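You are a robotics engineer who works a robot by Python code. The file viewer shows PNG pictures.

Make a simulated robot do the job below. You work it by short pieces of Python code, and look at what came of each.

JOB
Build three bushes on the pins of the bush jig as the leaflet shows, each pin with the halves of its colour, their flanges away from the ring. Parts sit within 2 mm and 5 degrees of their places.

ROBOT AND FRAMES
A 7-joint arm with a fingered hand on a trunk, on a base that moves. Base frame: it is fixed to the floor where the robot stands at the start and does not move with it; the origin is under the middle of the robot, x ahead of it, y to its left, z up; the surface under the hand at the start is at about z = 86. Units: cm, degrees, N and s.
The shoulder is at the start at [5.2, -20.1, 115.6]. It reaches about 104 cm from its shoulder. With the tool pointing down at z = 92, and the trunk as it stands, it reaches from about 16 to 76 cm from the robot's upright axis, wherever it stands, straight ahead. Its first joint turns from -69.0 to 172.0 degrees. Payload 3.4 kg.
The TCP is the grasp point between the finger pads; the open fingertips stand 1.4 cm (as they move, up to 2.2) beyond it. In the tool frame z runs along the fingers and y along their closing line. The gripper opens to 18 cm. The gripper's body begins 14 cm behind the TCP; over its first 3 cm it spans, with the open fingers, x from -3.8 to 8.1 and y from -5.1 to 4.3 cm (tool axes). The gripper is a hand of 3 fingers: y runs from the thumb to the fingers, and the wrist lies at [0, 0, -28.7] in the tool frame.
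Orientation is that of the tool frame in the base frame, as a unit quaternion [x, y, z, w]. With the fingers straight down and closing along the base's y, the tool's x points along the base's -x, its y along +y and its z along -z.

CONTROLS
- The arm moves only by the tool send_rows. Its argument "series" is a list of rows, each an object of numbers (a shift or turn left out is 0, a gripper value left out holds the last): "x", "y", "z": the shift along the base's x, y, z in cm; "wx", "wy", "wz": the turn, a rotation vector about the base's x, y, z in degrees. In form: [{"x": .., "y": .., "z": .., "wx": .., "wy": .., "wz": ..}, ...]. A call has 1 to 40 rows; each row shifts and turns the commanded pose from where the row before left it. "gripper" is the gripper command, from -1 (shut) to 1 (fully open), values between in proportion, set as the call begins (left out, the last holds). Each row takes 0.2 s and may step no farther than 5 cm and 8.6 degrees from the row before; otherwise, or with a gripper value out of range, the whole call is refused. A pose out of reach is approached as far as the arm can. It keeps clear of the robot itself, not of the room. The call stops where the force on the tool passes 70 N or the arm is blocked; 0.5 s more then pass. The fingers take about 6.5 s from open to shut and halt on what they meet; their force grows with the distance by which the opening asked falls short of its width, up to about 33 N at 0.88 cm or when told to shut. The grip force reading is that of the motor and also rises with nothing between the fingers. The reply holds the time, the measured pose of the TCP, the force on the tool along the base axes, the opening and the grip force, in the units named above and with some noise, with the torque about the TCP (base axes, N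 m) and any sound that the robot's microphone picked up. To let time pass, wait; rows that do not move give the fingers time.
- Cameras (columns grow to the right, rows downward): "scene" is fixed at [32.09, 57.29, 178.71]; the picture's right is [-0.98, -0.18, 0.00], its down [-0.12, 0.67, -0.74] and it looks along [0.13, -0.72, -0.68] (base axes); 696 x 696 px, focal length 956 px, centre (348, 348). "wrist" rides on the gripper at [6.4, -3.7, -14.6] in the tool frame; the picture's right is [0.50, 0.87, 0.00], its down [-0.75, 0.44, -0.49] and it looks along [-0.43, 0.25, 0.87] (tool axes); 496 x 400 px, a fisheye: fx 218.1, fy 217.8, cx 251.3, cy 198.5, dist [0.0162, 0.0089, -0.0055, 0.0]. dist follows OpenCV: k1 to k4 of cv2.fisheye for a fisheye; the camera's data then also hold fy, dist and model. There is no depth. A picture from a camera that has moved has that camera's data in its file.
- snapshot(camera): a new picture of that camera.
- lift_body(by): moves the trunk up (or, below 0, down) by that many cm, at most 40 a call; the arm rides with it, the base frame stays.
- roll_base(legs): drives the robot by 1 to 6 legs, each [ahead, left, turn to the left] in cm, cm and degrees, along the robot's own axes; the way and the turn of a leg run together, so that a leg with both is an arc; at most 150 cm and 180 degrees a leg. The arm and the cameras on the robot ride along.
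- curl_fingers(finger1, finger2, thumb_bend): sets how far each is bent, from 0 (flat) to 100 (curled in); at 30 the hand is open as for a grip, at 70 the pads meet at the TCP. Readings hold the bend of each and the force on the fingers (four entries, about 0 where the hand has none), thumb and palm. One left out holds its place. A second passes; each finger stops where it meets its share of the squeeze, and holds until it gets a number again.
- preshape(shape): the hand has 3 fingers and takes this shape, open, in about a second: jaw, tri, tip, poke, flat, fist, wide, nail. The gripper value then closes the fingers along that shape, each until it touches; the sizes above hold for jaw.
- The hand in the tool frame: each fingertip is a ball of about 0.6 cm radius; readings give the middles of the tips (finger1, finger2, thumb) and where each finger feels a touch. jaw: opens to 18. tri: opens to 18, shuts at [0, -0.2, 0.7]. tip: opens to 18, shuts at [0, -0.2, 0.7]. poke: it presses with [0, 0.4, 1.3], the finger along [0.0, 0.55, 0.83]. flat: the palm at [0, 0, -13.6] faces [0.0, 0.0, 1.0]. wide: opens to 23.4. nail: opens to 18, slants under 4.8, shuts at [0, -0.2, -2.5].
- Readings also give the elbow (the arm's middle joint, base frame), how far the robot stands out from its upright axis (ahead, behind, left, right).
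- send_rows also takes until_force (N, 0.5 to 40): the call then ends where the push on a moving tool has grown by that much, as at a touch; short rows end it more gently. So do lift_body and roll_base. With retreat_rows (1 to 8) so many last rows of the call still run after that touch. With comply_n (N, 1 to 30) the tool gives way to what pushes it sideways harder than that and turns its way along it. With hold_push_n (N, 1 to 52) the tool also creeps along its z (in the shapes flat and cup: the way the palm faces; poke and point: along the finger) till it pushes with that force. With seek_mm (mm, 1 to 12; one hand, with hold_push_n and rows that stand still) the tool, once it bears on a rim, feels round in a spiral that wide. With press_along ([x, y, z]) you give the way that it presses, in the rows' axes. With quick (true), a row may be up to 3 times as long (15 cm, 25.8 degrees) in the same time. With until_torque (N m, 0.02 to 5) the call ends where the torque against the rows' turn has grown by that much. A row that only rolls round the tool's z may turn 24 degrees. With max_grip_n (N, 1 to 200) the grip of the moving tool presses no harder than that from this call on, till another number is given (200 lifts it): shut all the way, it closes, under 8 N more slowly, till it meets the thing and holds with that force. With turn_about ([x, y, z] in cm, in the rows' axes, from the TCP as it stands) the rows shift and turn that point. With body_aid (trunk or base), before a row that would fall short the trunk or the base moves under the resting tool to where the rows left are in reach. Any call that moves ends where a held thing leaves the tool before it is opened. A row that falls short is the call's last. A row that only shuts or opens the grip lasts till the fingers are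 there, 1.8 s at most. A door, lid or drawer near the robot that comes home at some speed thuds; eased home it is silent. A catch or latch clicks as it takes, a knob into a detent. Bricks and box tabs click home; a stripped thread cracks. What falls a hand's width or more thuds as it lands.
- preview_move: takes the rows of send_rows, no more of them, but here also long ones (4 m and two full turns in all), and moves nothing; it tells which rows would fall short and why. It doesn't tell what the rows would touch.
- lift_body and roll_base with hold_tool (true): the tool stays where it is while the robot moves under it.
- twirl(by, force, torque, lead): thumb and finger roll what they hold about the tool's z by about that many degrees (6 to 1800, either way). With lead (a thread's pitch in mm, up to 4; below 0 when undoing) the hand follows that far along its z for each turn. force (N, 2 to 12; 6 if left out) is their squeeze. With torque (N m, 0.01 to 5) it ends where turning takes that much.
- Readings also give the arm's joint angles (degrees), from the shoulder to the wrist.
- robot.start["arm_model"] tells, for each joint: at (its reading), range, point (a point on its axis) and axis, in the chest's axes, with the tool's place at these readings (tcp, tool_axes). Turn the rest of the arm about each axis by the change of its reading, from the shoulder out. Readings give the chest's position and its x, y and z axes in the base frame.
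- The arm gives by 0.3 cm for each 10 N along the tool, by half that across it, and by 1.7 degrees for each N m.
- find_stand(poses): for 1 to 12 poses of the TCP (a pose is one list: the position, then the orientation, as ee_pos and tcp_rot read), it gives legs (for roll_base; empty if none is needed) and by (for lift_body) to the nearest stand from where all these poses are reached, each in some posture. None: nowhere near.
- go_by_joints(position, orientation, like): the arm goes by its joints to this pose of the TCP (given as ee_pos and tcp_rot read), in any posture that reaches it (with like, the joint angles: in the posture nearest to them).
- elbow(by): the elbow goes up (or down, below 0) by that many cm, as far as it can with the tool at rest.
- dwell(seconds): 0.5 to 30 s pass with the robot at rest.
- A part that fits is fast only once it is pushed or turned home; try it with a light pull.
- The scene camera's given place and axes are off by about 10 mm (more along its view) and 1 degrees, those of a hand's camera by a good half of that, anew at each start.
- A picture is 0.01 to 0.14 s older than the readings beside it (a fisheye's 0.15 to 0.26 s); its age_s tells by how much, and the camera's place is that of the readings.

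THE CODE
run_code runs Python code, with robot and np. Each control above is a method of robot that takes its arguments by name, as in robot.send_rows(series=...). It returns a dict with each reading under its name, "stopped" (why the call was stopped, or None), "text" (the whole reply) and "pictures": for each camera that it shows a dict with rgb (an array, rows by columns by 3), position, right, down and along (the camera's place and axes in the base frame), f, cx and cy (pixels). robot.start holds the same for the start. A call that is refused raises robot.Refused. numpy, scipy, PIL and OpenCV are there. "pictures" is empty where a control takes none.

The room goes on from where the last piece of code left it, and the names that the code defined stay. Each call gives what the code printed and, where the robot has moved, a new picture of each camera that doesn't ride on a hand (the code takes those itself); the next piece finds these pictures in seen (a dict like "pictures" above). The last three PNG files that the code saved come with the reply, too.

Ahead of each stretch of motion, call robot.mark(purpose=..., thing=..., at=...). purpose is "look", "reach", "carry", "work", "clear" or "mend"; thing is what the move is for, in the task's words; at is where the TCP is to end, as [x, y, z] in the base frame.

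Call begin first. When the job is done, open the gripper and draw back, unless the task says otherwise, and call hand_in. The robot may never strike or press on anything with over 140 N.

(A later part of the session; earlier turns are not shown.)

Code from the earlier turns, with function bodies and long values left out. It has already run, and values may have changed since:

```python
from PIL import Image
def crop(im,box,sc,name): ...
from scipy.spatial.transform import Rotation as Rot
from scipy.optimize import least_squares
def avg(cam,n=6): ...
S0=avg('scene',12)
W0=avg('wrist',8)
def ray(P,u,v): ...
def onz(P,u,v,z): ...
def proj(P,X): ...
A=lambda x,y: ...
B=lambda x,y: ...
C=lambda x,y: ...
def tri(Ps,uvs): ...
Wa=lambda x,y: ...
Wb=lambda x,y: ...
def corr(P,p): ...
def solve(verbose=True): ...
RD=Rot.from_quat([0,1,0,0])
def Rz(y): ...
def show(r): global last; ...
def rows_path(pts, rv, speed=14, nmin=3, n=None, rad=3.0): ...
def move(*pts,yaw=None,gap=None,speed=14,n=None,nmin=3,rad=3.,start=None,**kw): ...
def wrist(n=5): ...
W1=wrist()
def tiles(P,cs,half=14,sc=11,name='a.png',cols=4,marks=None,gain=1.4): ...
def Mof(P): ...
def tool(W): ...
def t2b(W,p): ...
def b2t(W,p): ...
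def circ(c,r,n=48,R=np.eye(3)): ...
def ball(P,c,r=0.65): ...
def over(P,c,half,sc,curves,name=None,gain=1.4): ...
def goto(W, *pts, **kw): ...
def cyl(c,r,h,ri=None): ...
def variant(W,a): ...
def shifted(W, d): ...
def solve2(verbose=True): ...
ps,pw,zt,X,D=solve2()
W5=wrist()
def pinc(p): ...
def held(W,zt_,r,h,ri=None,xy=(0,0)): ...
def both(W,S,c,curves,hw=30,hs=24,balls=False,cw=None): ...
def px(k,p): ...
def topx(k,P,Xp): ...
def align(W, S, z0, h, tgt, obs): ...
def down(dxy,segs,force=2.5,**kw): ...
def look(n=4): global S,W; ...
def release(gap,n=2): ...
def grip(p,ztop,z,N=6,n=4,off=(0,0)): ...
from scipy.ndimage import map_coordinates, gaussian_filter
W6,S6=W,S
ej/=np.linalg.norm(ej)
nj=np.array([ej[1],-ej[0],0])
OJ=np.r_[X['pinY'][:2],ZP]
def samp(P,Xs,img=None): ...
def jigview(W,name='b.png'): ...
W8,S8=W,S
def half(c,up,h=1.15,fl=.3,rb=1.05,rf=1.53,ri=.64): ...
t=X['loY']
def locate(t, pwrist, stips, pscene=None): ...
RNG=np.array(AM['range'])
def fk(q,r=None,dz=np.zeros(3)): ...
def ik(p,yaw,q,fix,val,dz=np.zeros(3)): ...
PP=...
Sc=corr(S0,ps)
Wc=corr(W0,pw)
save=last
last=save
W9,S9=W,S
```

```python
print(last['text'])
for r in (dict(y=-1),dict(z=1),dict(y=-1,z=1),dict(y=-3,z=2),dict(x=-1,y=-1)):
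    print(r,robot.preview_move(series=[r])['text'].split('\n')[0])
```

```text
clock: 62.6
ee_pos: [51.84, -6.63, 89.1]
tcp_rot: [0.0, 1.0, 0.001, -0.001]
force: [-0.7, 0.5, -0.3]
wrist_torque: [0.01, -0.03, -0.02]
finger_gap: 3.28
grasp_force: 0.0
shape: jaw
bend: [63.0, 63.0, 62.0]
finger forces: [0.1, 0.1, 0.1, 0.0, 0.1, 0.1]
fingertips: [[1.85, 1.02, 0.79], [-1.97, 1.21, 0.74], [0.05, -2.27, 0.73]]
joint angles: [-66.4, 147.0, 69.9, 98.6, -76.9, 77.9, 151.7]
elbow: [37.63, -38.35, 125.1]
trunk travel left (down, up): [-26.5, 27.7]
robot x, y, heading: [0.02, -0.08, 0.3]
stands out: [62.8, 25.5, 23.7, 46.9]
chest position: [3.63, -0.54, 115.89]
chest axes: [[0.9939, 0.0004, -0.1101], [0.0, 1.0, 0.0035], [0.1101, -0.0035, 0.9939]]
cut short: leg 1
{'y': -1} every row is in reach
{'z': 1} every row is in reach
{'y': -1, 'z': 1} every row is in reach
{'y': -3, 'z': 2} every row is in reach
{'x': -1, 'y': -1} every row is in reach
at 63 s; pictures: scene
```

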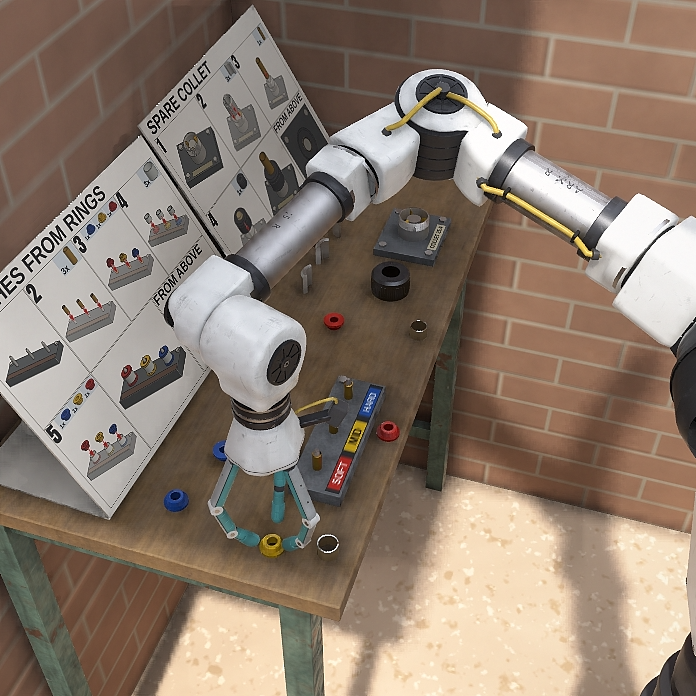

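```python
robot.mark(purpose='mend',thing='arm at its shoulder limit: ease off and step the base for the yellow half',at=[51.9,-8.1,90.4])
show(robot.send_rows(series=[dict(y=-.5,z=.4)]*3)); print(last['joint angles'])
show(robot.roll_base(legs=[[0.7,8,10]],hold_tool=True)); print(last['joint angles'],last['robot x, y, heading'],last['elbow'])
look(); both(W,S,t,half(t,False),balls=True,hw=45,hs=36); jigview(W); print(Rot.from_matrix(tool(W)[1]@RD.inv().as_matrix()).as_rotvec(degrees=True))
```

```text
t 63.7 stop None ee [51.77, -8.01, 90.36] rot [0.23 0.   0.  ] F [0.5, 0.7, 0.0] gap 3.28 gf 0.1 ff [0.0, 0.0, 0.0, 0.0, 0.1, 0.0] tips [[1.85, 1.02, 0.79], [-1.97, 1.21, 0.74], [0.05, -2.27, 0.73]] {"joints allow a turn about the tool's z of": [20.0, -320.0]}
[-60.9, 146.1, 64.4, 99.5, -73.0, 75.3, 149.3]
t 66.1 stop None ee [51.68, -7.87, 90.37] rot [ 0.34  0.34 -0.11] F [-0.7, -0.5, -0.4] gap 3.28 gf 0.0 ff [0.1, 0.0, 0.0, 0.0, 0.1, 0.0] tips [[1.85, 1.02, 0.79], [-1.97, 1.21, 0.74], [0.05, -2.27, 0.73]] {}
[-55.1, 121.3, 58.8, 108.6, -77.9, 79.9, 144.6] [-0.39, 8.51, 9.7] [33.94, -38.03, 124.92]
tcp [51.84 -7.96 90.46]
[0.20424329 0.29122013 0.07614509]
at 66 s; pictures: scene, a.png, b.png
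```

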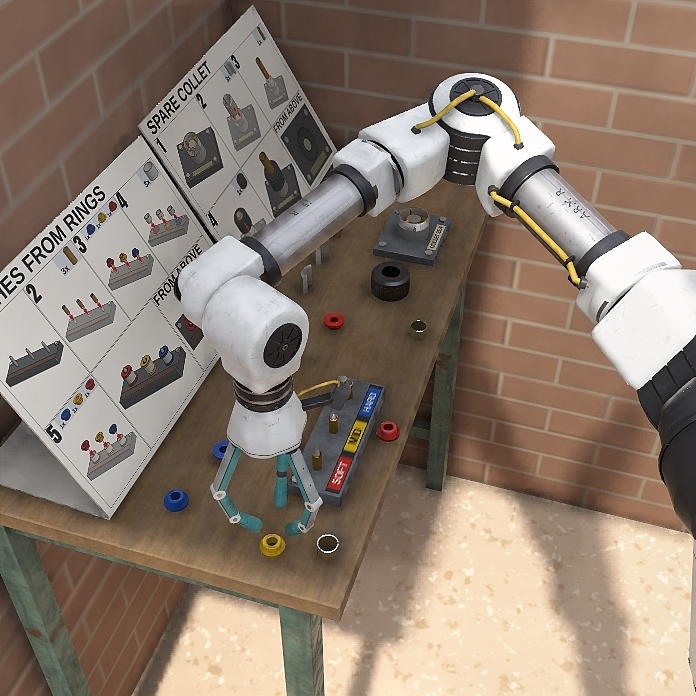

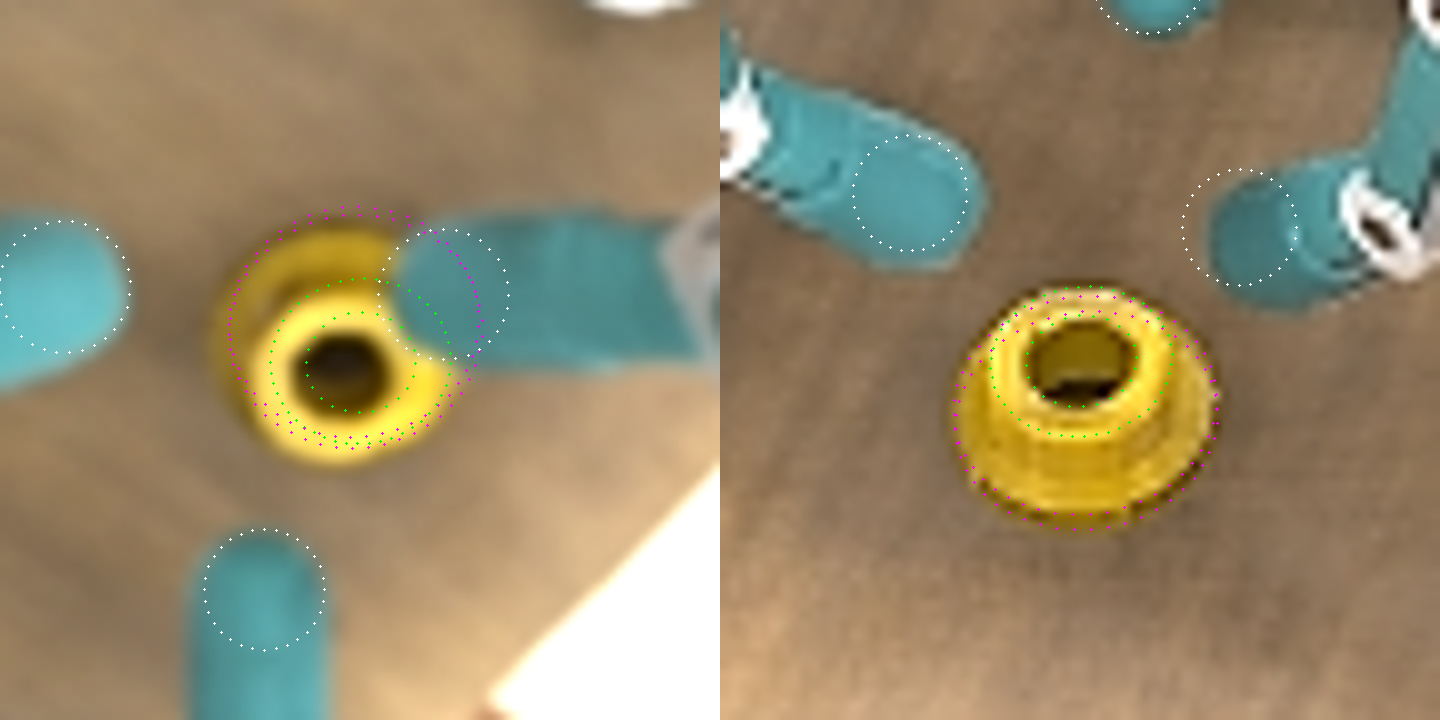

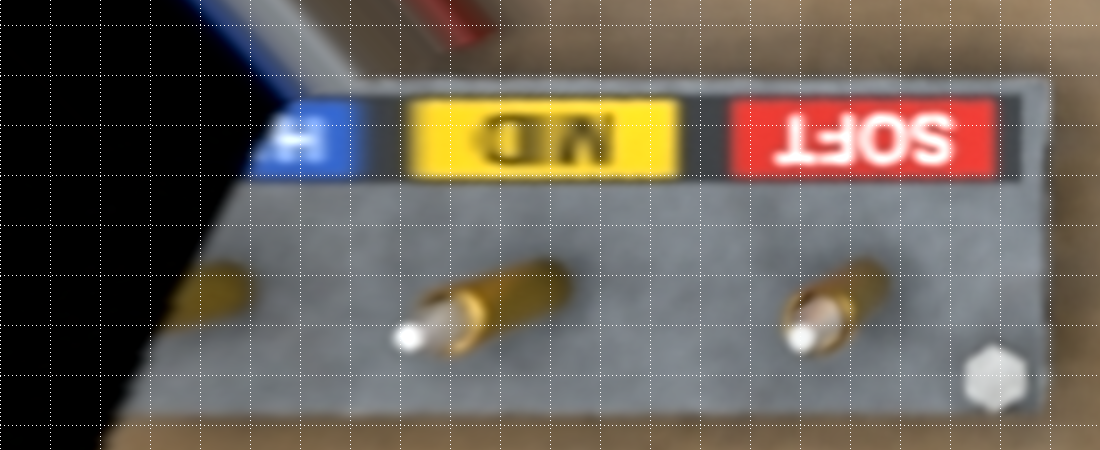

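```python
def stip(dx,dy): return topx('s',S,t2b(W,W['tips']))+[dx,dy]
d=locate(t,(339,376),stip(18,7),(1081,363))
# tips 0.97 above the table: TCP 0.54 above the top of the half
rows=rows_path([[0,0,0],[d[0],d[1],-0.9],d+[0,0,.54]],np.zeros(3),n=7,rad=.8)
pv=robot.preview_move(series=rows)['text']; print(pv); assert pv.startswith('every')
robot.mark(purpose='reach',thing='lower yellow half (flange down)',at=[t[0],t[1],87.75])
move([d[0],d[1],-0.9],d+[0,0,.54],start=np.zeros(3),n=7,rad=.8,yaw=0)
show(robot.send_rows(series=[{}]*2,gripper=-1,max_grip_n=6))
look(); both(W,S,t,half(t,False),balls=True,hw=36,hs=30)
```

```text
x [-0.25  0.12  0.02  0.02 -0.   -0.01] res [-1.4  0.6  0.5  0.3 -0.  -0.4  0.5 -0.2  0.2  0.7 -0.2 -0.5] tcp [51.59 -7.84 90.48] part-tcp [ 0.31  1.3  -3.29]
every row is in reach
fingertips at the last pose, as now bent (base frame): [[50.1, -5.4, 86.9], [54.0, -5.3, 86.9], [52.0, -8.8, 86.9]]
t 67.9 stop None ee [51.93, -6.52, 87.54] rot [-0.23  0.    0.11] F [-0.2, 1.0, -0.1] gap 3.28 gf 0.1 ff [0.0, 0.0, 0.0, 0.0, 0.0, 0.1] tips [[1.85, 1.02, 0.79], [-1.97, 1.21, 0.74], [0.05, -2.27, 0.73]] {"joints allow a turn about the tool's z of": [30.0, -310.0]}
t 69.3 stop None ee [52.02, -6.49, 87.62] rot [-0.11  0.    0.11] F [0.7, 0.9, 2.1] gap 2.07 gf 5.8 ff [6.7, 5.9, 0.1, 0.1, 4.9, 0.0] tips [[1.42, 0.8, 0.68], [-1.4, 0.69, 0.73], [0.01, -1.4, 0.58]] {'mean force': [0.15, 0.02, 1.62], 'touch': [[1.22, 0.76, 1.15], [-1.14, 0.52, 1.11], [-0.1, -0.95, 0.76]], "joints allow a turn about the tool's z of": [30.0, -310.0]}
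tcp [51.97 -6.41 87.57]
at 69 s; pictures: scene, a.png
```

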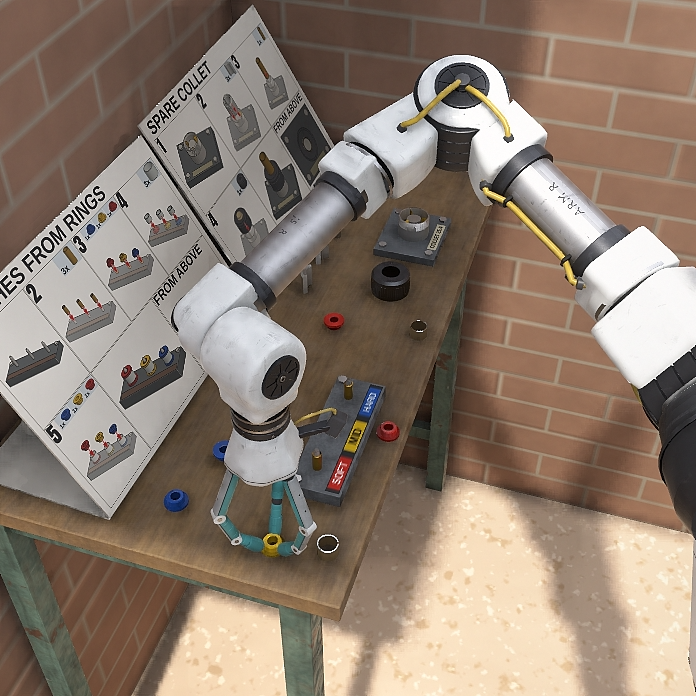

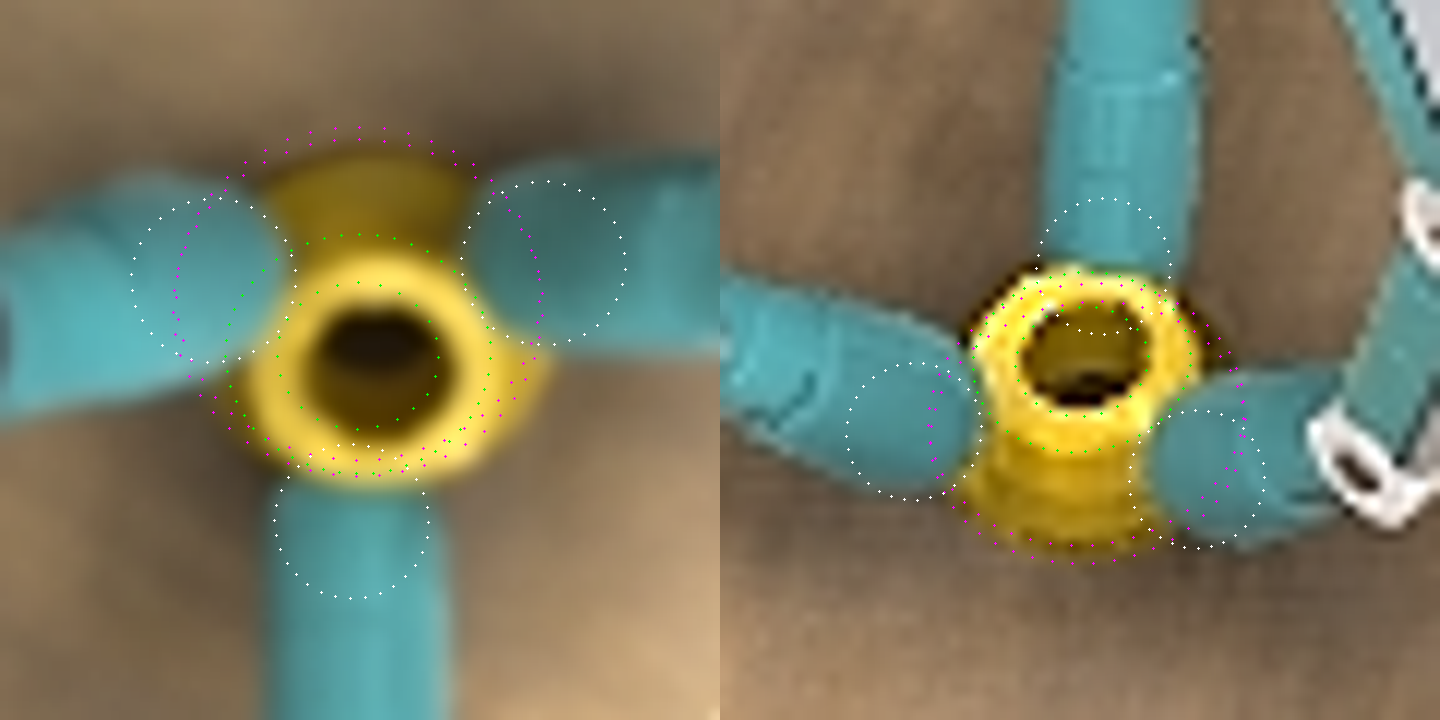

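```python
REF=corr(shifted(W8,np.array([-.06,-.14,-.05,0,0,0])),pw)
la,lb=np.meshgrid(np.arange(-9.5,9.51,.08),np.arange(-4.0,-1.9,.08)); LG=(OJ+la[...,None]*ej+lb[...,None]*nj).reshape(-1,3)
LREF=samp(REF,LG,gaussian_filter(REF['rgb'],(.7,.7,0)))[0]
def labelpose(W):
    img=gaussian_filter(W['rgb'],(.8,.8,0)); uv=proj(corr(W,pw),LG); m=(uv[:,1]<152)&(np.hypot(uv[:,0]-251,uv[:,1]-198)<225)&(uv[:,1]>5)
    def res(x):
        I=samp(corr(shifted(W,np.r_[x[:3],0,0,0]),pw),LG[m],img)[0]
        return np.r_[(I*(1+x[3])+x[4]*30-LREF[m]).ravel()/10,x[:3]/.05]
    o=least_squares(res,np.zeros(5),loss='soft_l1',diff_step=None,x_scale=.1); print('labels: d',o.x.round(2),'n',m.sum(),'rms',(10*np.sqrt((o.fun**2).mean())).round(1)); return o.x[:3]
for w_ in (W5,W6,W8,W9): labelpose(w_)
d=labelpose(W); p0=tool(W)[0]+d; print(p0); pin=X['pinY']
robot.mark(purpose='carry',thing='lower yellow half onto the yellow pin',at=[pin[0],pin[1],89.6])
move([p0[0],p0[1],95.2],[pin[0],pin[1],94.0],n=16,rad=3,start=p0,yaw=0)
def heldhalf(W,z0,up): return [np.concatenate(half(t2b(W,[0,0,z0]),up))]
look(); d=labelpose(W); W=shifted(W,np.r_[d,0,0,0]); print(tool(W)[0].round(2),pin.round(2))
both(W,S,pin+[0,0,1.5],heldhalf(W,.38,False)+pinc(pin),hw=36,hs=30)
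```

```text
labels: d [-0.08 -0.11 -0.03 -0.03 -0.06] n 2260 rms 2.9
labels: d [ 0.02 -0.26 -0.04 -0.04 -0.02] n 4352 rms 3.2
labels: d [-0.06 -0.14 -0.05  0.01 -0.03] n 6365 rms 0.9
labels: d [-0.26 -0.12  0.01 -0.12  0.24] n 3144 rms 9.1
labels: d [-0.09 -0.32  0.11 -0.1   0.33] n 2673 rms 10.9
[51.8762174  -6.72809781 87.68012041]
t 73.0 stop None ee [47.96, -23.84, 93.91] rot [-0.23  0.    0.11] F [0.0, -0.4, -0.3] gap 1.97 gf 5.9 ff [5.6, 5.7, 0.0, 0.0, 5.2, 0.1] tips [[1.41, 0.77, 0.68], [-1.29, 0.73, 0.69], [-0.04, -1.4, 0.72]] {'touch': [[1.1, 0.82, 1.12], [-1.16, 0.54, 0.97], [-0.02, -1.11, 0.74]], "joints allow a turn about the tool's z of": [40.0, -290.0]}
tcp [ 48.06 -23.82  93.9 ]
labels: d [-0.11 -0.05 -0.03 -0.04  0.11] n 4097 rms 6.8
[ 47.95 -23.88  93.87] [ 47.85 -23.96  91.3 ]
at 73 s; pictures: scene, a.png
```

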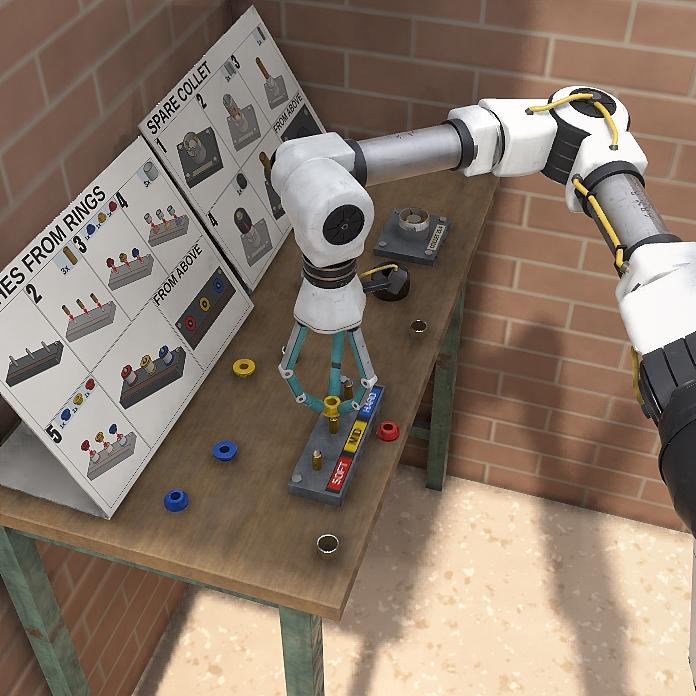

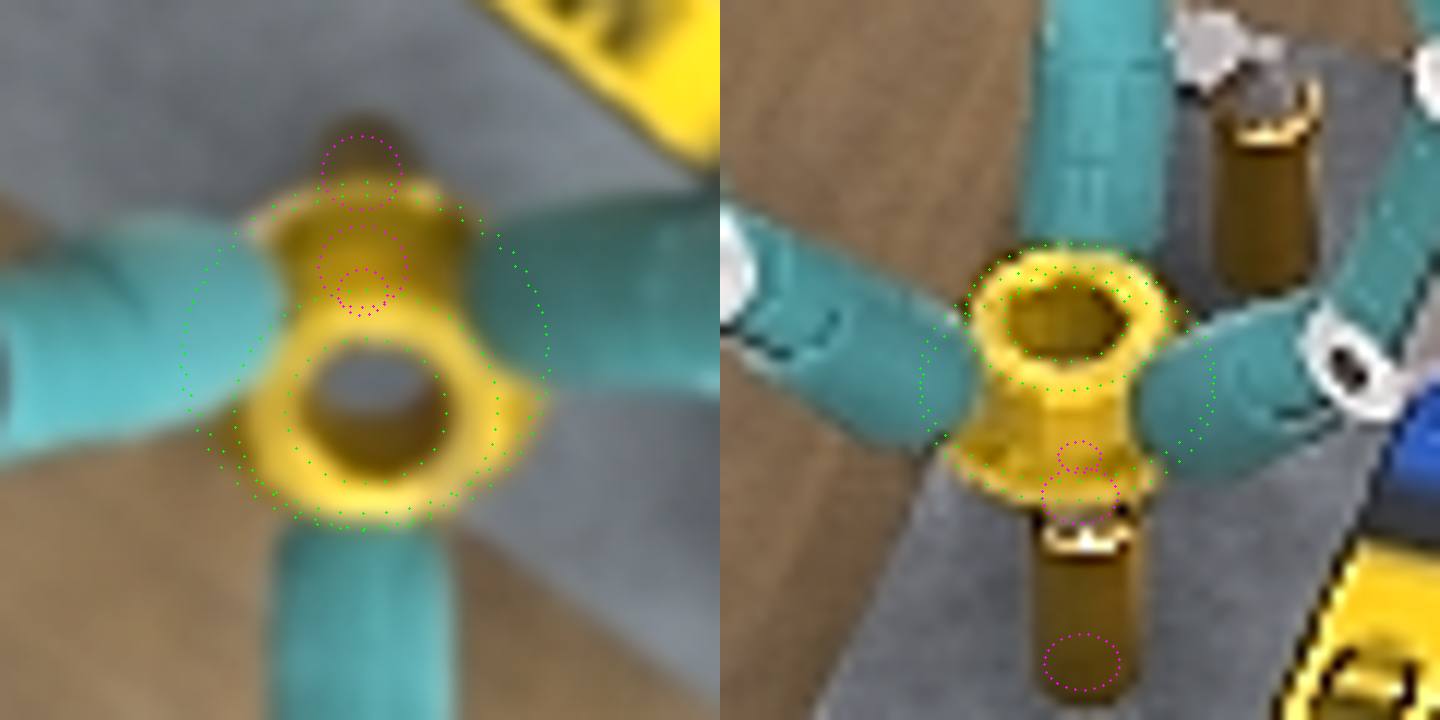

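```python
def lookj(n=4):
    global W
    look(n); d=labelpose(W); W=shifted(W,np.r_[d,0,0,0]); T=tool(W)[0]; print('true tcp',T.round(2),'pin - tcp',(pin-T).round(2)); return T
goto(W,[pin[0]-.01,pin[1],92.35],n=4)
T=lookj(); both(W,S,pin,heldhalf(W,.38,False)+pinc(pin),hw=30,hs=24)
```

```text
t 74.2 stop None ee [48.01, -23.74, 92.46] rot [-0.23  0.    0.11] F [-0.3, -0.1, -0.5] gap 1.98 gf 6.3 ff [5.3, 5.6, 0.0, 0.0, 6.2, 0.0] tips [[1.41, 0.77, 0.68], [-1.29, 0.73, 0.69], [-0.04, -1.4, 0.72]] {'touch': [[1.16, 0.8, 1.05], [-1.07, 0.5, 0.99], [-0.01, -1.19, 0.73]], "joints allow a turn about the tool's z of": [40.0, -290.0]}
tcp [ 47.87 -23.84  92.36]
labels: d [ 0.09 -0.07  0.2  -0.05  0.16] n 3745 rms 8.2
true tcp [ 47.96 -23.92  92.57] pin - tcp [-0.12 -0.04 -1.27]
at 74 s; pictures: scene, a.png
```

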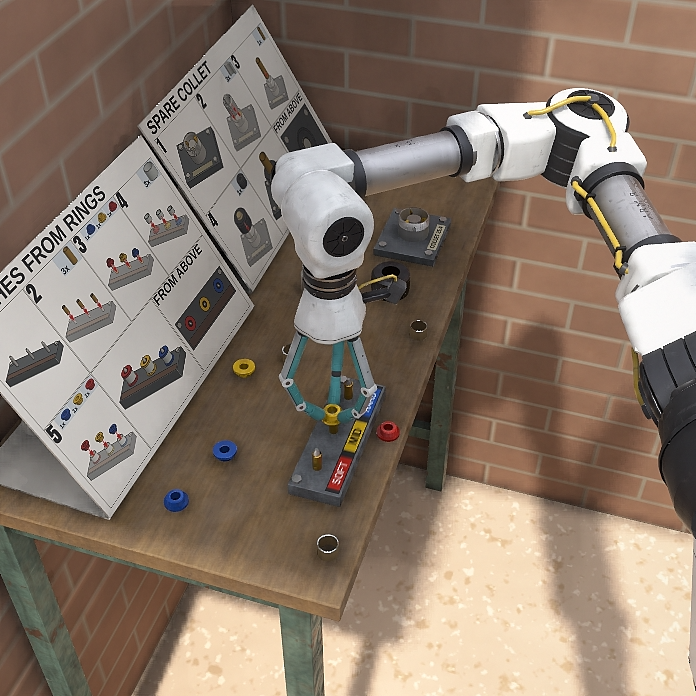

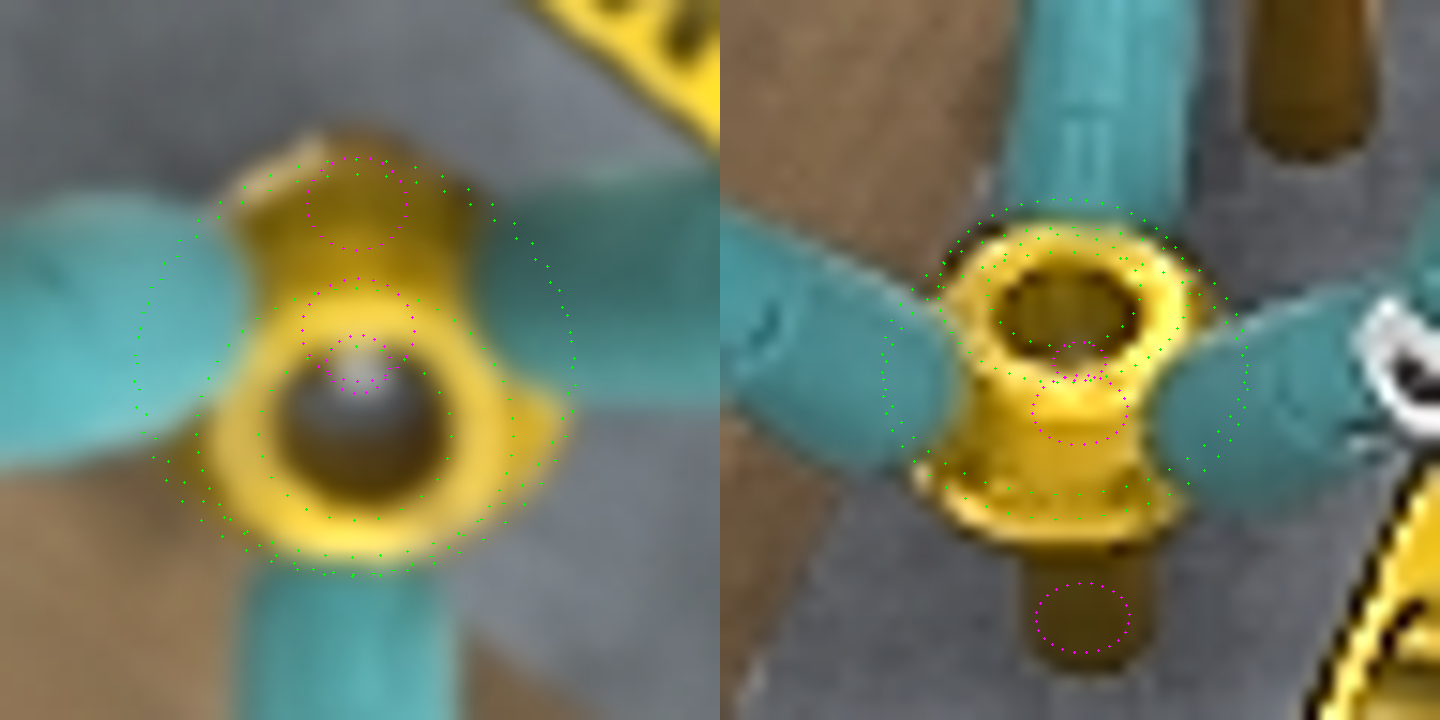

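```python
down([-.1,-.055],[(.2,.1),(.6,.12),(1.7,.35),(.65,.11)],force=4)
T=lookj(); both(W,S,pin-[0,0,1.5],heldhalf(W,.38,False)+pinc(pin),hw=36,hs=30)
```

```text
t 78.4 stop stopped in row 18: the force on the tool changed by as much as was asked; the commanded pose now lies on the row's line, as far along as the tool got ee [47.81, -23.91, 89.72] rot [-0.11 -0.11  0.11] F [0.2, 0.0, 1.6] gap 2.02 gf 6.1 ff [4.8, 6.8, 0.1, 0.1, 6.3, 0.0] tips [[1.41, 0.77, 0.68], [-1.29, 0.73, 0.69], [0.06, -1.41, 0.65]] {'touch': [[1.12, 0.78, 1.04], [-1.2, 0.49, 1.13], [-0.04, -1.1, 0.86]], "joints allow a turn about the tool's z of": [40.0, -290.0], 'stopped in row 18': "the force on the tool changed by as much as was asked; the commanded pose now lies on the row's line, as far along as the tool got"}
sank 2.74 of 3.15
tcp [ 47.9  -23.75  89.74]
labels: d [-0.15 -0.16  0.02 -0.08  0.34] n 3357 rms 13.8
true tcp [ 47.75 -23.9   89.76] pin - tcp [ 0.09 -0.06  1.54]
at 78 s; pictures: scene, a.png
```

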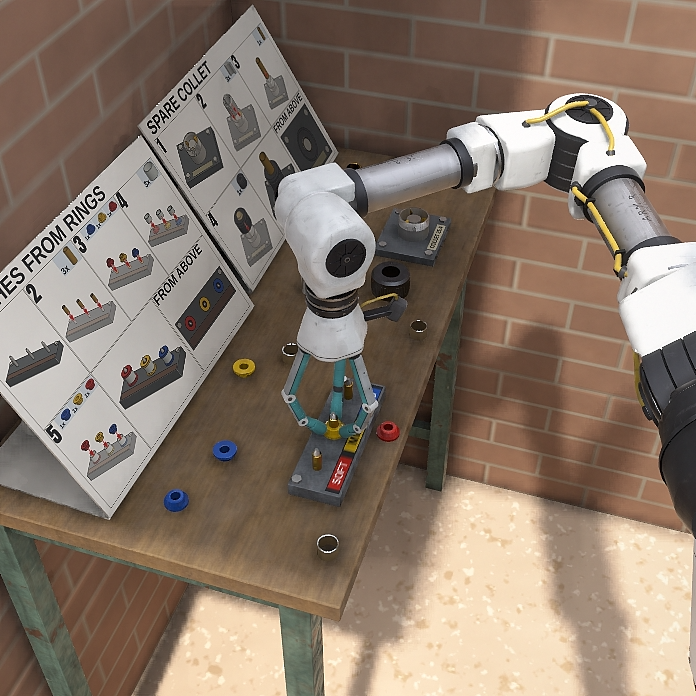

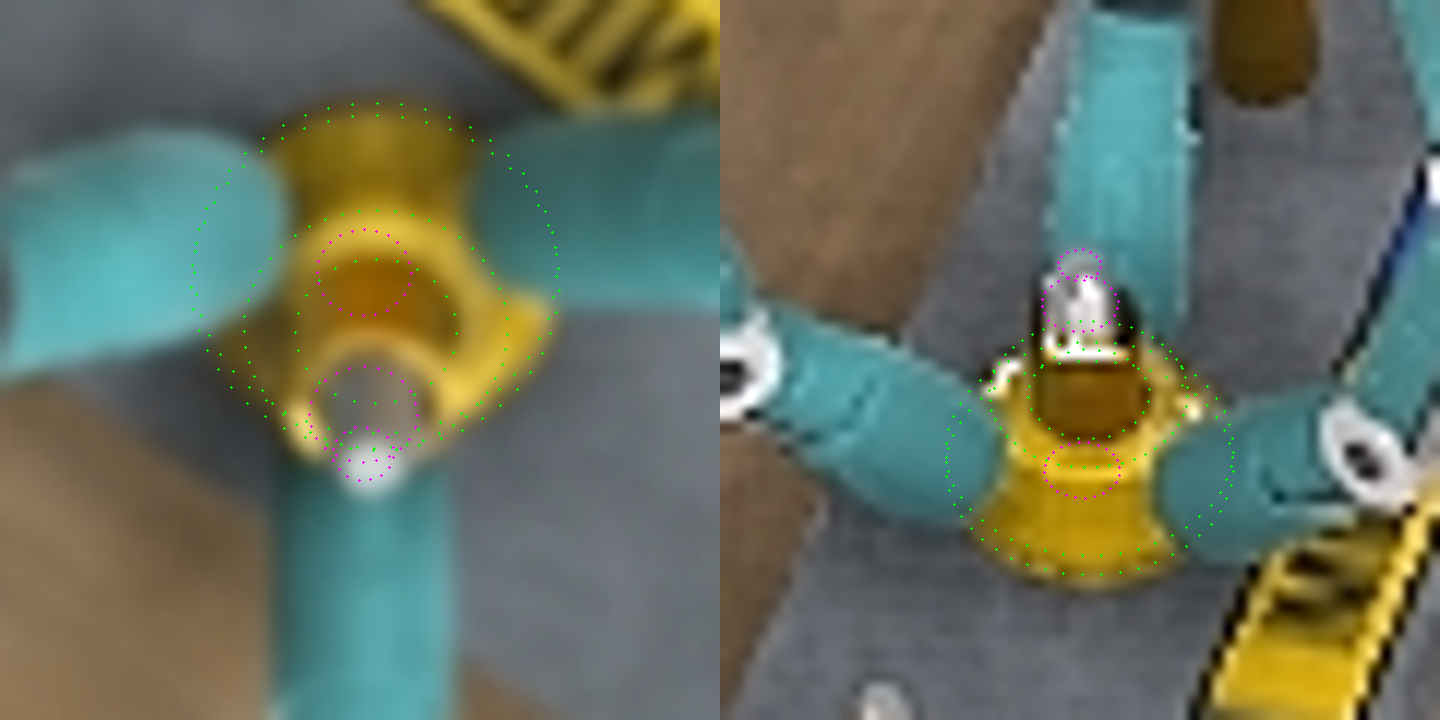

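```python
V1=shifted(W1,D[1]); Sc=corr(S0,ps)
def fpt(ang,r,w,z):
    a=np.radians(ang); return np.array([r*np.cos(a)-w*np.sin(a),r*np.sin(a)+w*np.cos(a),z])
for nm,o1,o2,ow in (('distal',(853,553),(174,481),(784,408)),('knuckle',(981,255),(52,155),(907,463))):
    def res(x):
        return np.r_[proj(Sc,t2b(V1,fpt(30,x[0],x[1],x[2])))-(np.array(o1)/12+[344,276]),proj(Sc,t2b(V1,fpt(150,x[0],-x[1],x[2])))-(np.array(o2)/12+[344,276]),
          .5*(proj(corr(V1,pw),t2b(V1,fpt(30,x[0],-x[1],x[2])))-np.array(ow)/2.5)]
    o=least_squares(res,[4,.7,-1.5]); print(nm,o.x.round(2),o.fun.round(1))
a2,b2=np.meshgrid(np.arange(-8,2,.01),np.arange(-9.5,-2.5,.01))
ims=[]
for z in (88.06,86.3):
    I=np.clip(samp(REF,np.r_[OJ[:2],z]+a2[...,None]*ej+b2[...,None]*nj)[0]*1.3,0,255); I[50::100,::4]=255; I[::4,::100]=255; ims.append(I[:,200:900])
Image.fromarray(np.concatenate(ims,1).astype(np.uint8)).save('a.png')
print((X['loR']-OJ)@nj,(X['loR']-OJ)@ej)
crop(np.clip(W['rgb']*1.2,0,255),(100,20,420,260),4,'b.png')
```

```text
distal [ 4.52  0.5  -2.01] [ 0.5  0.1  0.2 -0.3 -0.4 -0.3]
knuckle [ 5.91  0.61 -6.93] [ 0.5 -0.   0.4 -0.1 -0.  -0.2]
-6.369405446343497 -3.4815677896763133
at 78 s; pictures: a.png, b.png
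```

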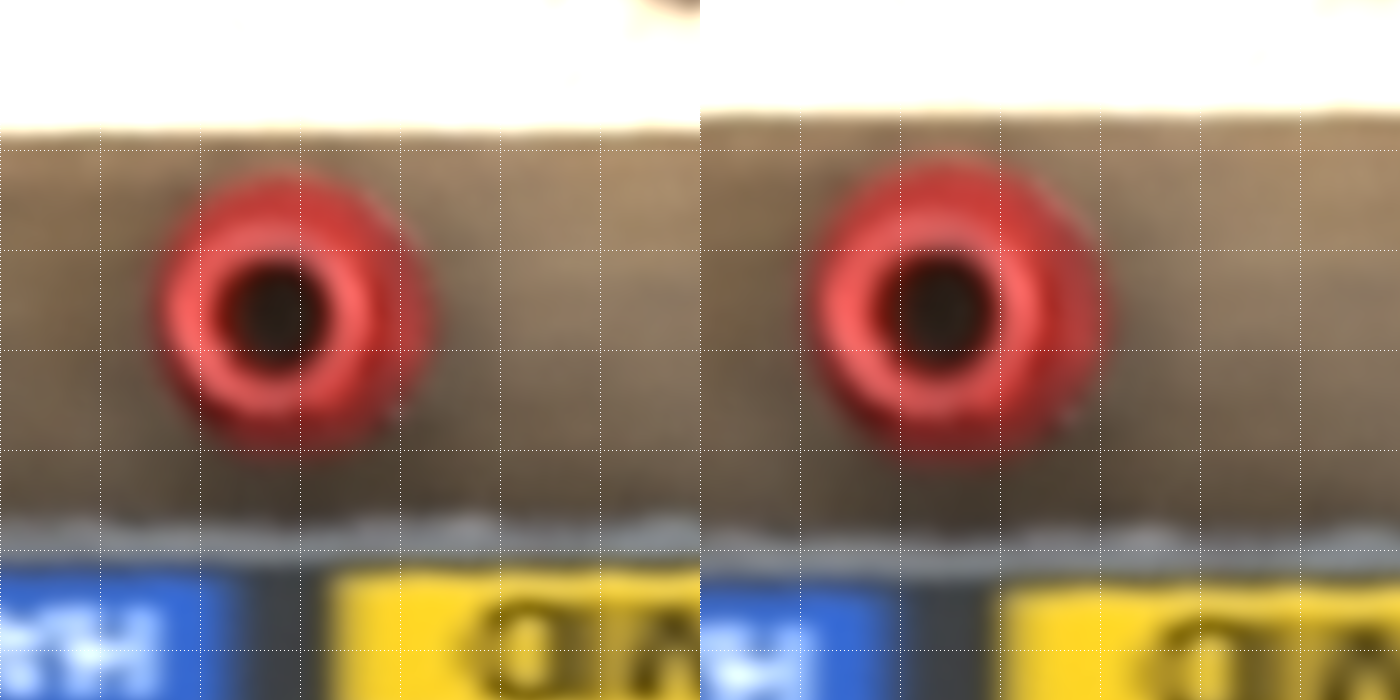

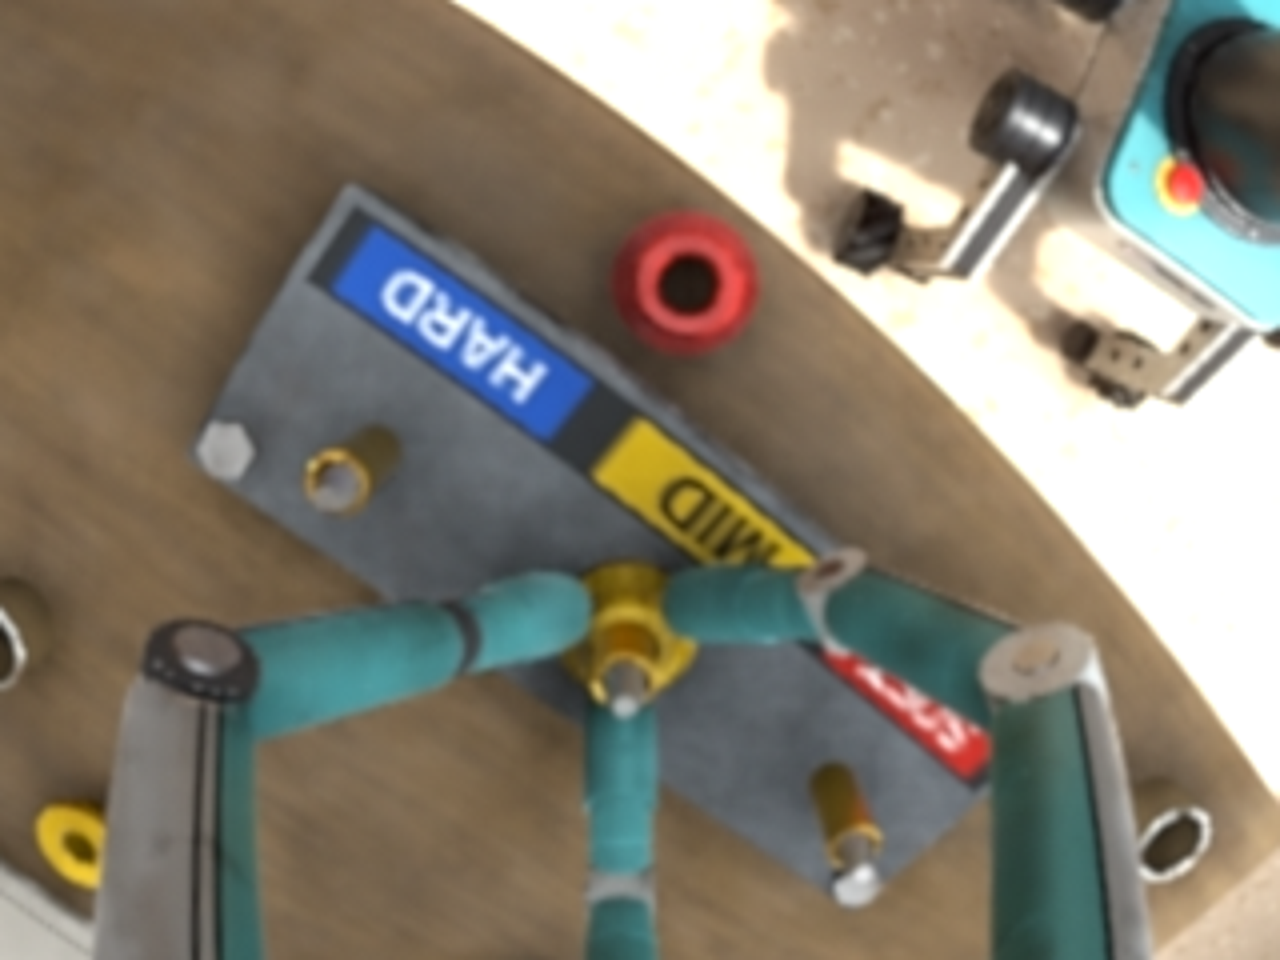

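```python
def go(*pts,start,yaw=0,**kw):
    rv=(Rz(yaw)*Rot.from_quat(last['tcp_rot']).inv()).as_rotvec(degrees=True)
    rows=rows_path([start,*pts],rv,n=kw.get('n'),rad=kw.get('rad',3.))
    pv=robot.preview_move(series=rows+[dict(z=-2.)])['text']; assert pv.startswith('every'),pv
    return move(*pts,start=start,yaw=yaw,**kw)
p0=np.r_[pin[:2],89.7]; t=X['loR']; g=t-0.2*nj
robot.mark(purpose='clear',thing='lower yellow half on its pin',at=[pin[0],pin[1],94])
release(3.0)
robot.mark(purpose='reach',thing='lower red half (flange down)',at=[g[0],g[1],87.8])
go([p0[0],p0[1],94.8],[g[0],g[1],93.8],[g[0],g[1],89.3],n=15,rad=2.,start=p0,yaw=21.8,gap=2.7)
look(); both(W,S,t,half(t,False),balls=True,hw=45,hs=30)
```

```text
t 80.0 stop None ee [47.8, -23.94, 89.67] rot [-0.23  0.    0.11] F [0.9, -0.6, 0.6] gap 3.05 gf 0.0 ff [0.1, 0.0, 0.0, 0.0, 0.0, 0.0] tips [[1.74, 1.04, 0.71], [-1.82, 0.99, 0.62], [0.03, -2.08, 0.74]] {'mean force': [0.31, 0.07, 0.83], "joints allow a turn about the tool's z of": [40.0, -290.0]}
t 83.3 stop None ee [40.83, -26.33, 89.11] rot [ 0.46  0.12 21.79] F [-0.2, -0.2, -0.4] gap 2.59 gf 0.2 ff [0.0, 0.0, 0.1, 0.0, 0.0, 0.1] tips [[1.69, 1.04, 0.74], [-1.74, 1.03, 0.71], [0.06, -1.95, 0.69]] {"joints allow a turn about the tool's z of": [70.0, -270.0]}
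tcp [ 40.81 -26.36  89.05]
at 83 s; pictures: scene, a.png
```

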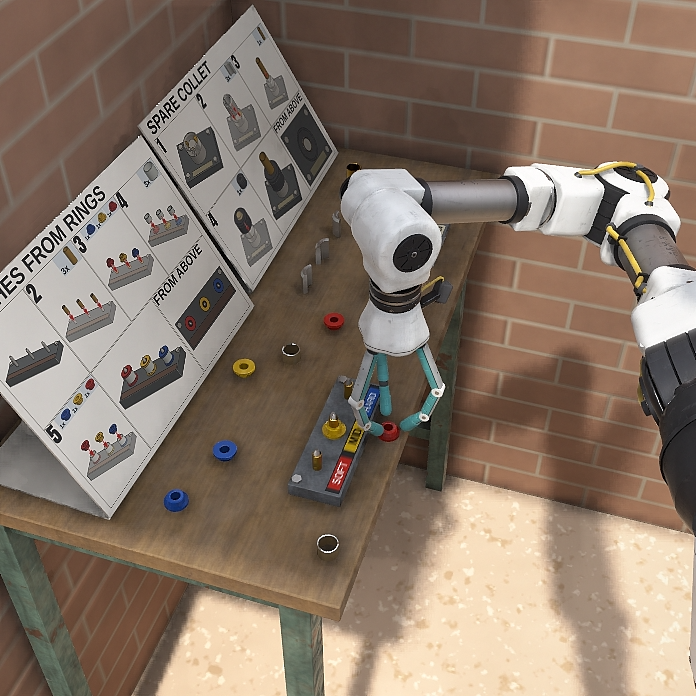

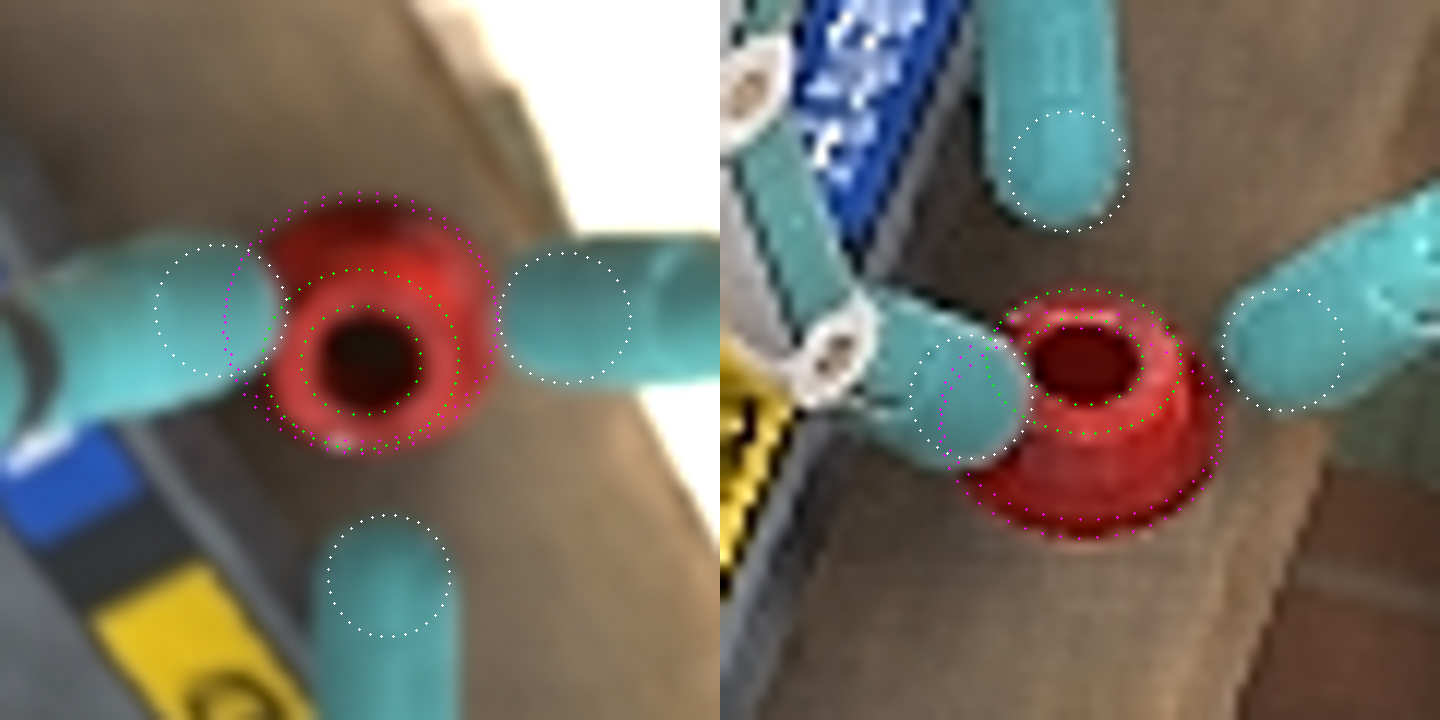

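```python
d=locate(t,(370,365),stip(-3,0),(1086,361))
dxy=d-0.17*nj; print(dxy)
r=down(dxy,[(.4,.2),(-d[2]-.58-.4,.17)],force=2.5)
if r['stopped'] is None: show(robot.send_rows(series=[{}]*2,gripper=-1,max_grip_n=6))
look(); both(W,S,t,half(t,False),balls=True,hw=45,hs=30)
```

```text
x [ 0.04 -0.06 -0.04 -0.02  0.01  0.01] res [ 0.2 -0.5 -0.6 -0.4  0.2  0.2 -0.2 -0.1 -0.  -0.4 -0.1  0.2] tcp [ 40.85 -26.42  89.02] part-tcp [ 0.17 -0.07 -1.8 ]
[ 0.00415533 -0.05077615 -1.80102753]
t 85.3 stop None ee [40.75, -26.32, 87.89] rot [ 0.58  0.12 21.79] F [0.6, 1.2, -0.4] gap 2.59 gf 0.0 ff [0.0, 0.0, 0.1, 0.1, 0.0, 0.0] tips [[1.69, 1.04, 0.74], [-1.74, 1.03, 0.71], [0.06, -1.95, 0.69]] {"joints allow a turn about the tool's z of": [70.0, -270.0]}
sank 1.22 of 1.22
t 86.6 stop None ee [40.73, -26.35, 87.86] rot [ 0.58  0.12 21.79] F [-1.1, -0.4, 0.2] gap 1.81 gf 4.2 ff [3.1, 4.7, 0.1, 0.0, 4.8, 0.1] tips [[1.26, 0.66, 0.67], [-1.47, 0.91, 0.77], [0.07, -1.6, 0.69]] {'mean force': [-0.01, 0.11, 0.51], 'touch': [[0.79, 0.49, 0.77], [-1.09, 0.66, 0.68], [-0.18, -1.08, 0.72]], "joints allow a turn about the tool's z of": [70.0, -270.0]}
tcp [ 40.71 -26.37  87.94]
at 87 s; pictures: scene, a.png
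```

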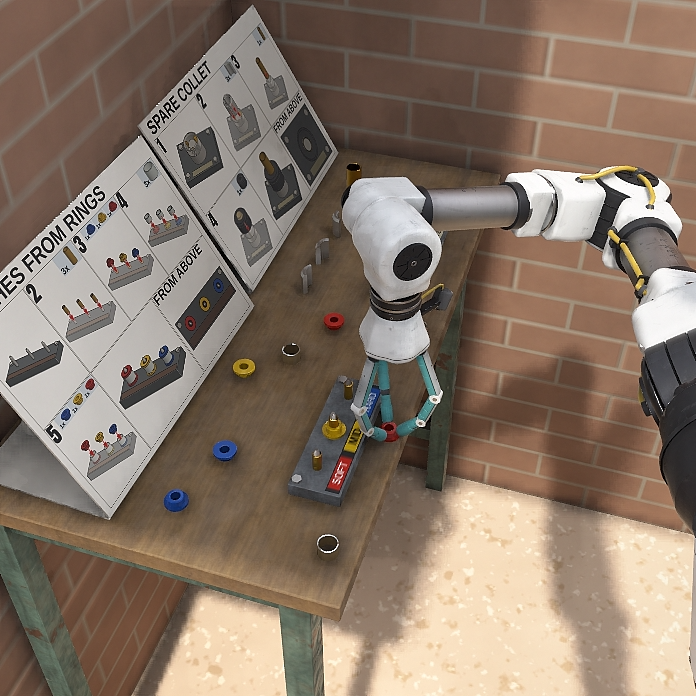

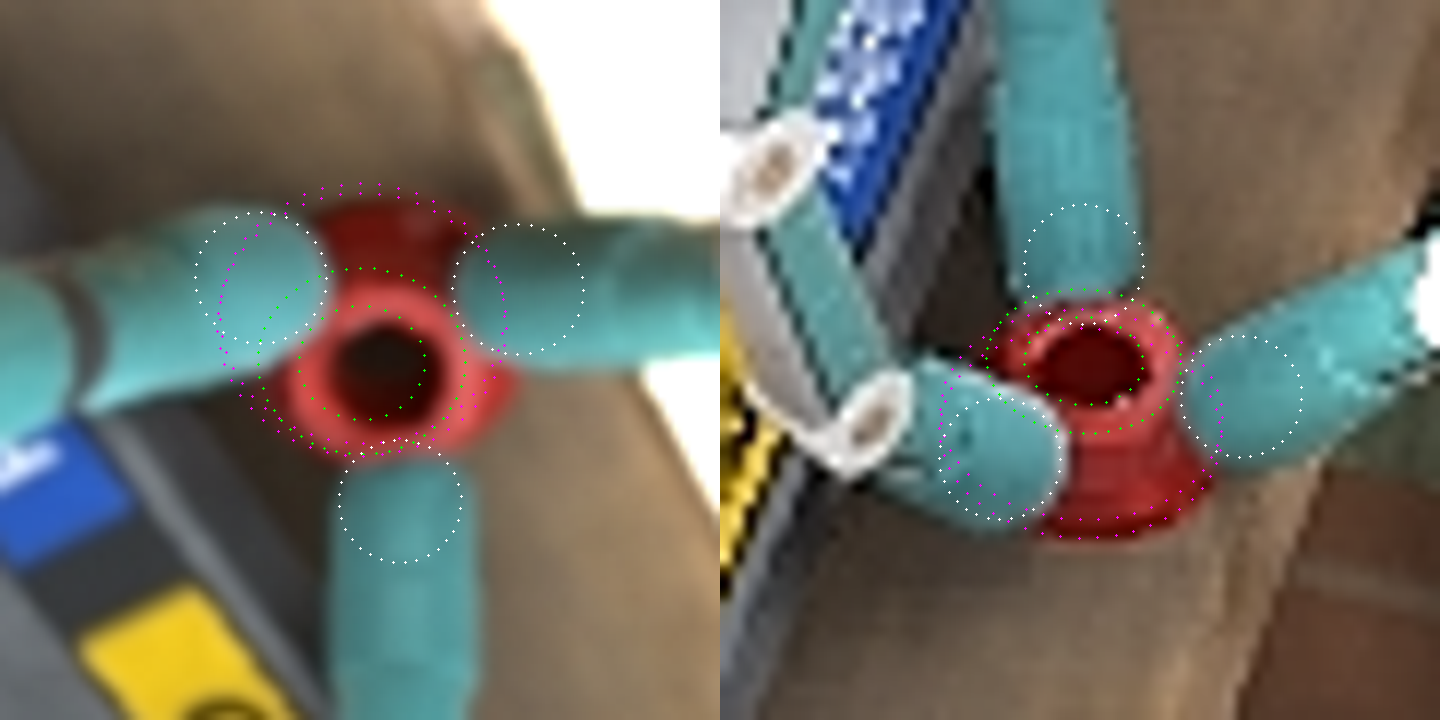

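```python
def heldhalf(W,z0,up,xy=(0,0)): return [np.concatenate(half(t2b(W,[xy[0],xy[1],z0]),up))]
def inhand(p,z0):
    Wc=corr(W,pw); o=b2t(W,Wc['position']); d=ray(Wc,*px('w',p))@tool(W)[1]; return o+d*(z0-o[2])/d[2]
h=inhand((385,378),.6); print(h); off=Rz(21.8).apply(h)
p0=np.r_[t[:2]-off[:2]+[-.04,0],87.82]; pin=X['pinR']
robot.mark(purpose='carry',thing='lower red half onto the red pin',at=[pin[0],pin[1],89.8])
go([p0[0]-.2,p0[1],95.4],[pin[0]-off[0],pin[1]-off[1],94.0],n=15,rad=2.5,start=p0,yaw=21.8)
T=lookj(); both(W,S,pin+[0,0,1],heldhalf(W,.6,False,h)+pinc(pin),hw=36,hs=30)
```

```text
[-0.22529431 -0.00366087  0.6       ]
t 90.0 stop None ee [48.58, -17.6, 94.22] rot [-0.23 -0.23 21.68] F [-0.9, 0.1, -0.3] gap 1.81 gf 3.9 ff [3.4, 4.8, 0.1, 0.0, 4.8, 0.0] tips [[0.99, 0.7, 0.64], [-1.47, 0.91, 0.77], [0.07, -1.6, 0.69]] {'touch': [[0.78, 0.51, 0.67], [-1.12, 0.52, 0.68], [-0.1, -1.1, 0.66]], "joints allow a turn about the tool's z of": [60.0, -280.0]}
tcp [ 48.71 -17.68  94.18]
labels: d [-0.27 -0.2  -0.04 -0.06  0.09] n 5589 rms 6.2
true tcp [ 48.44 -17.88  94.14] pin - tcp [ 0.31  0.2  -2.84]
at 90 s; pictures: scene, a.png
```

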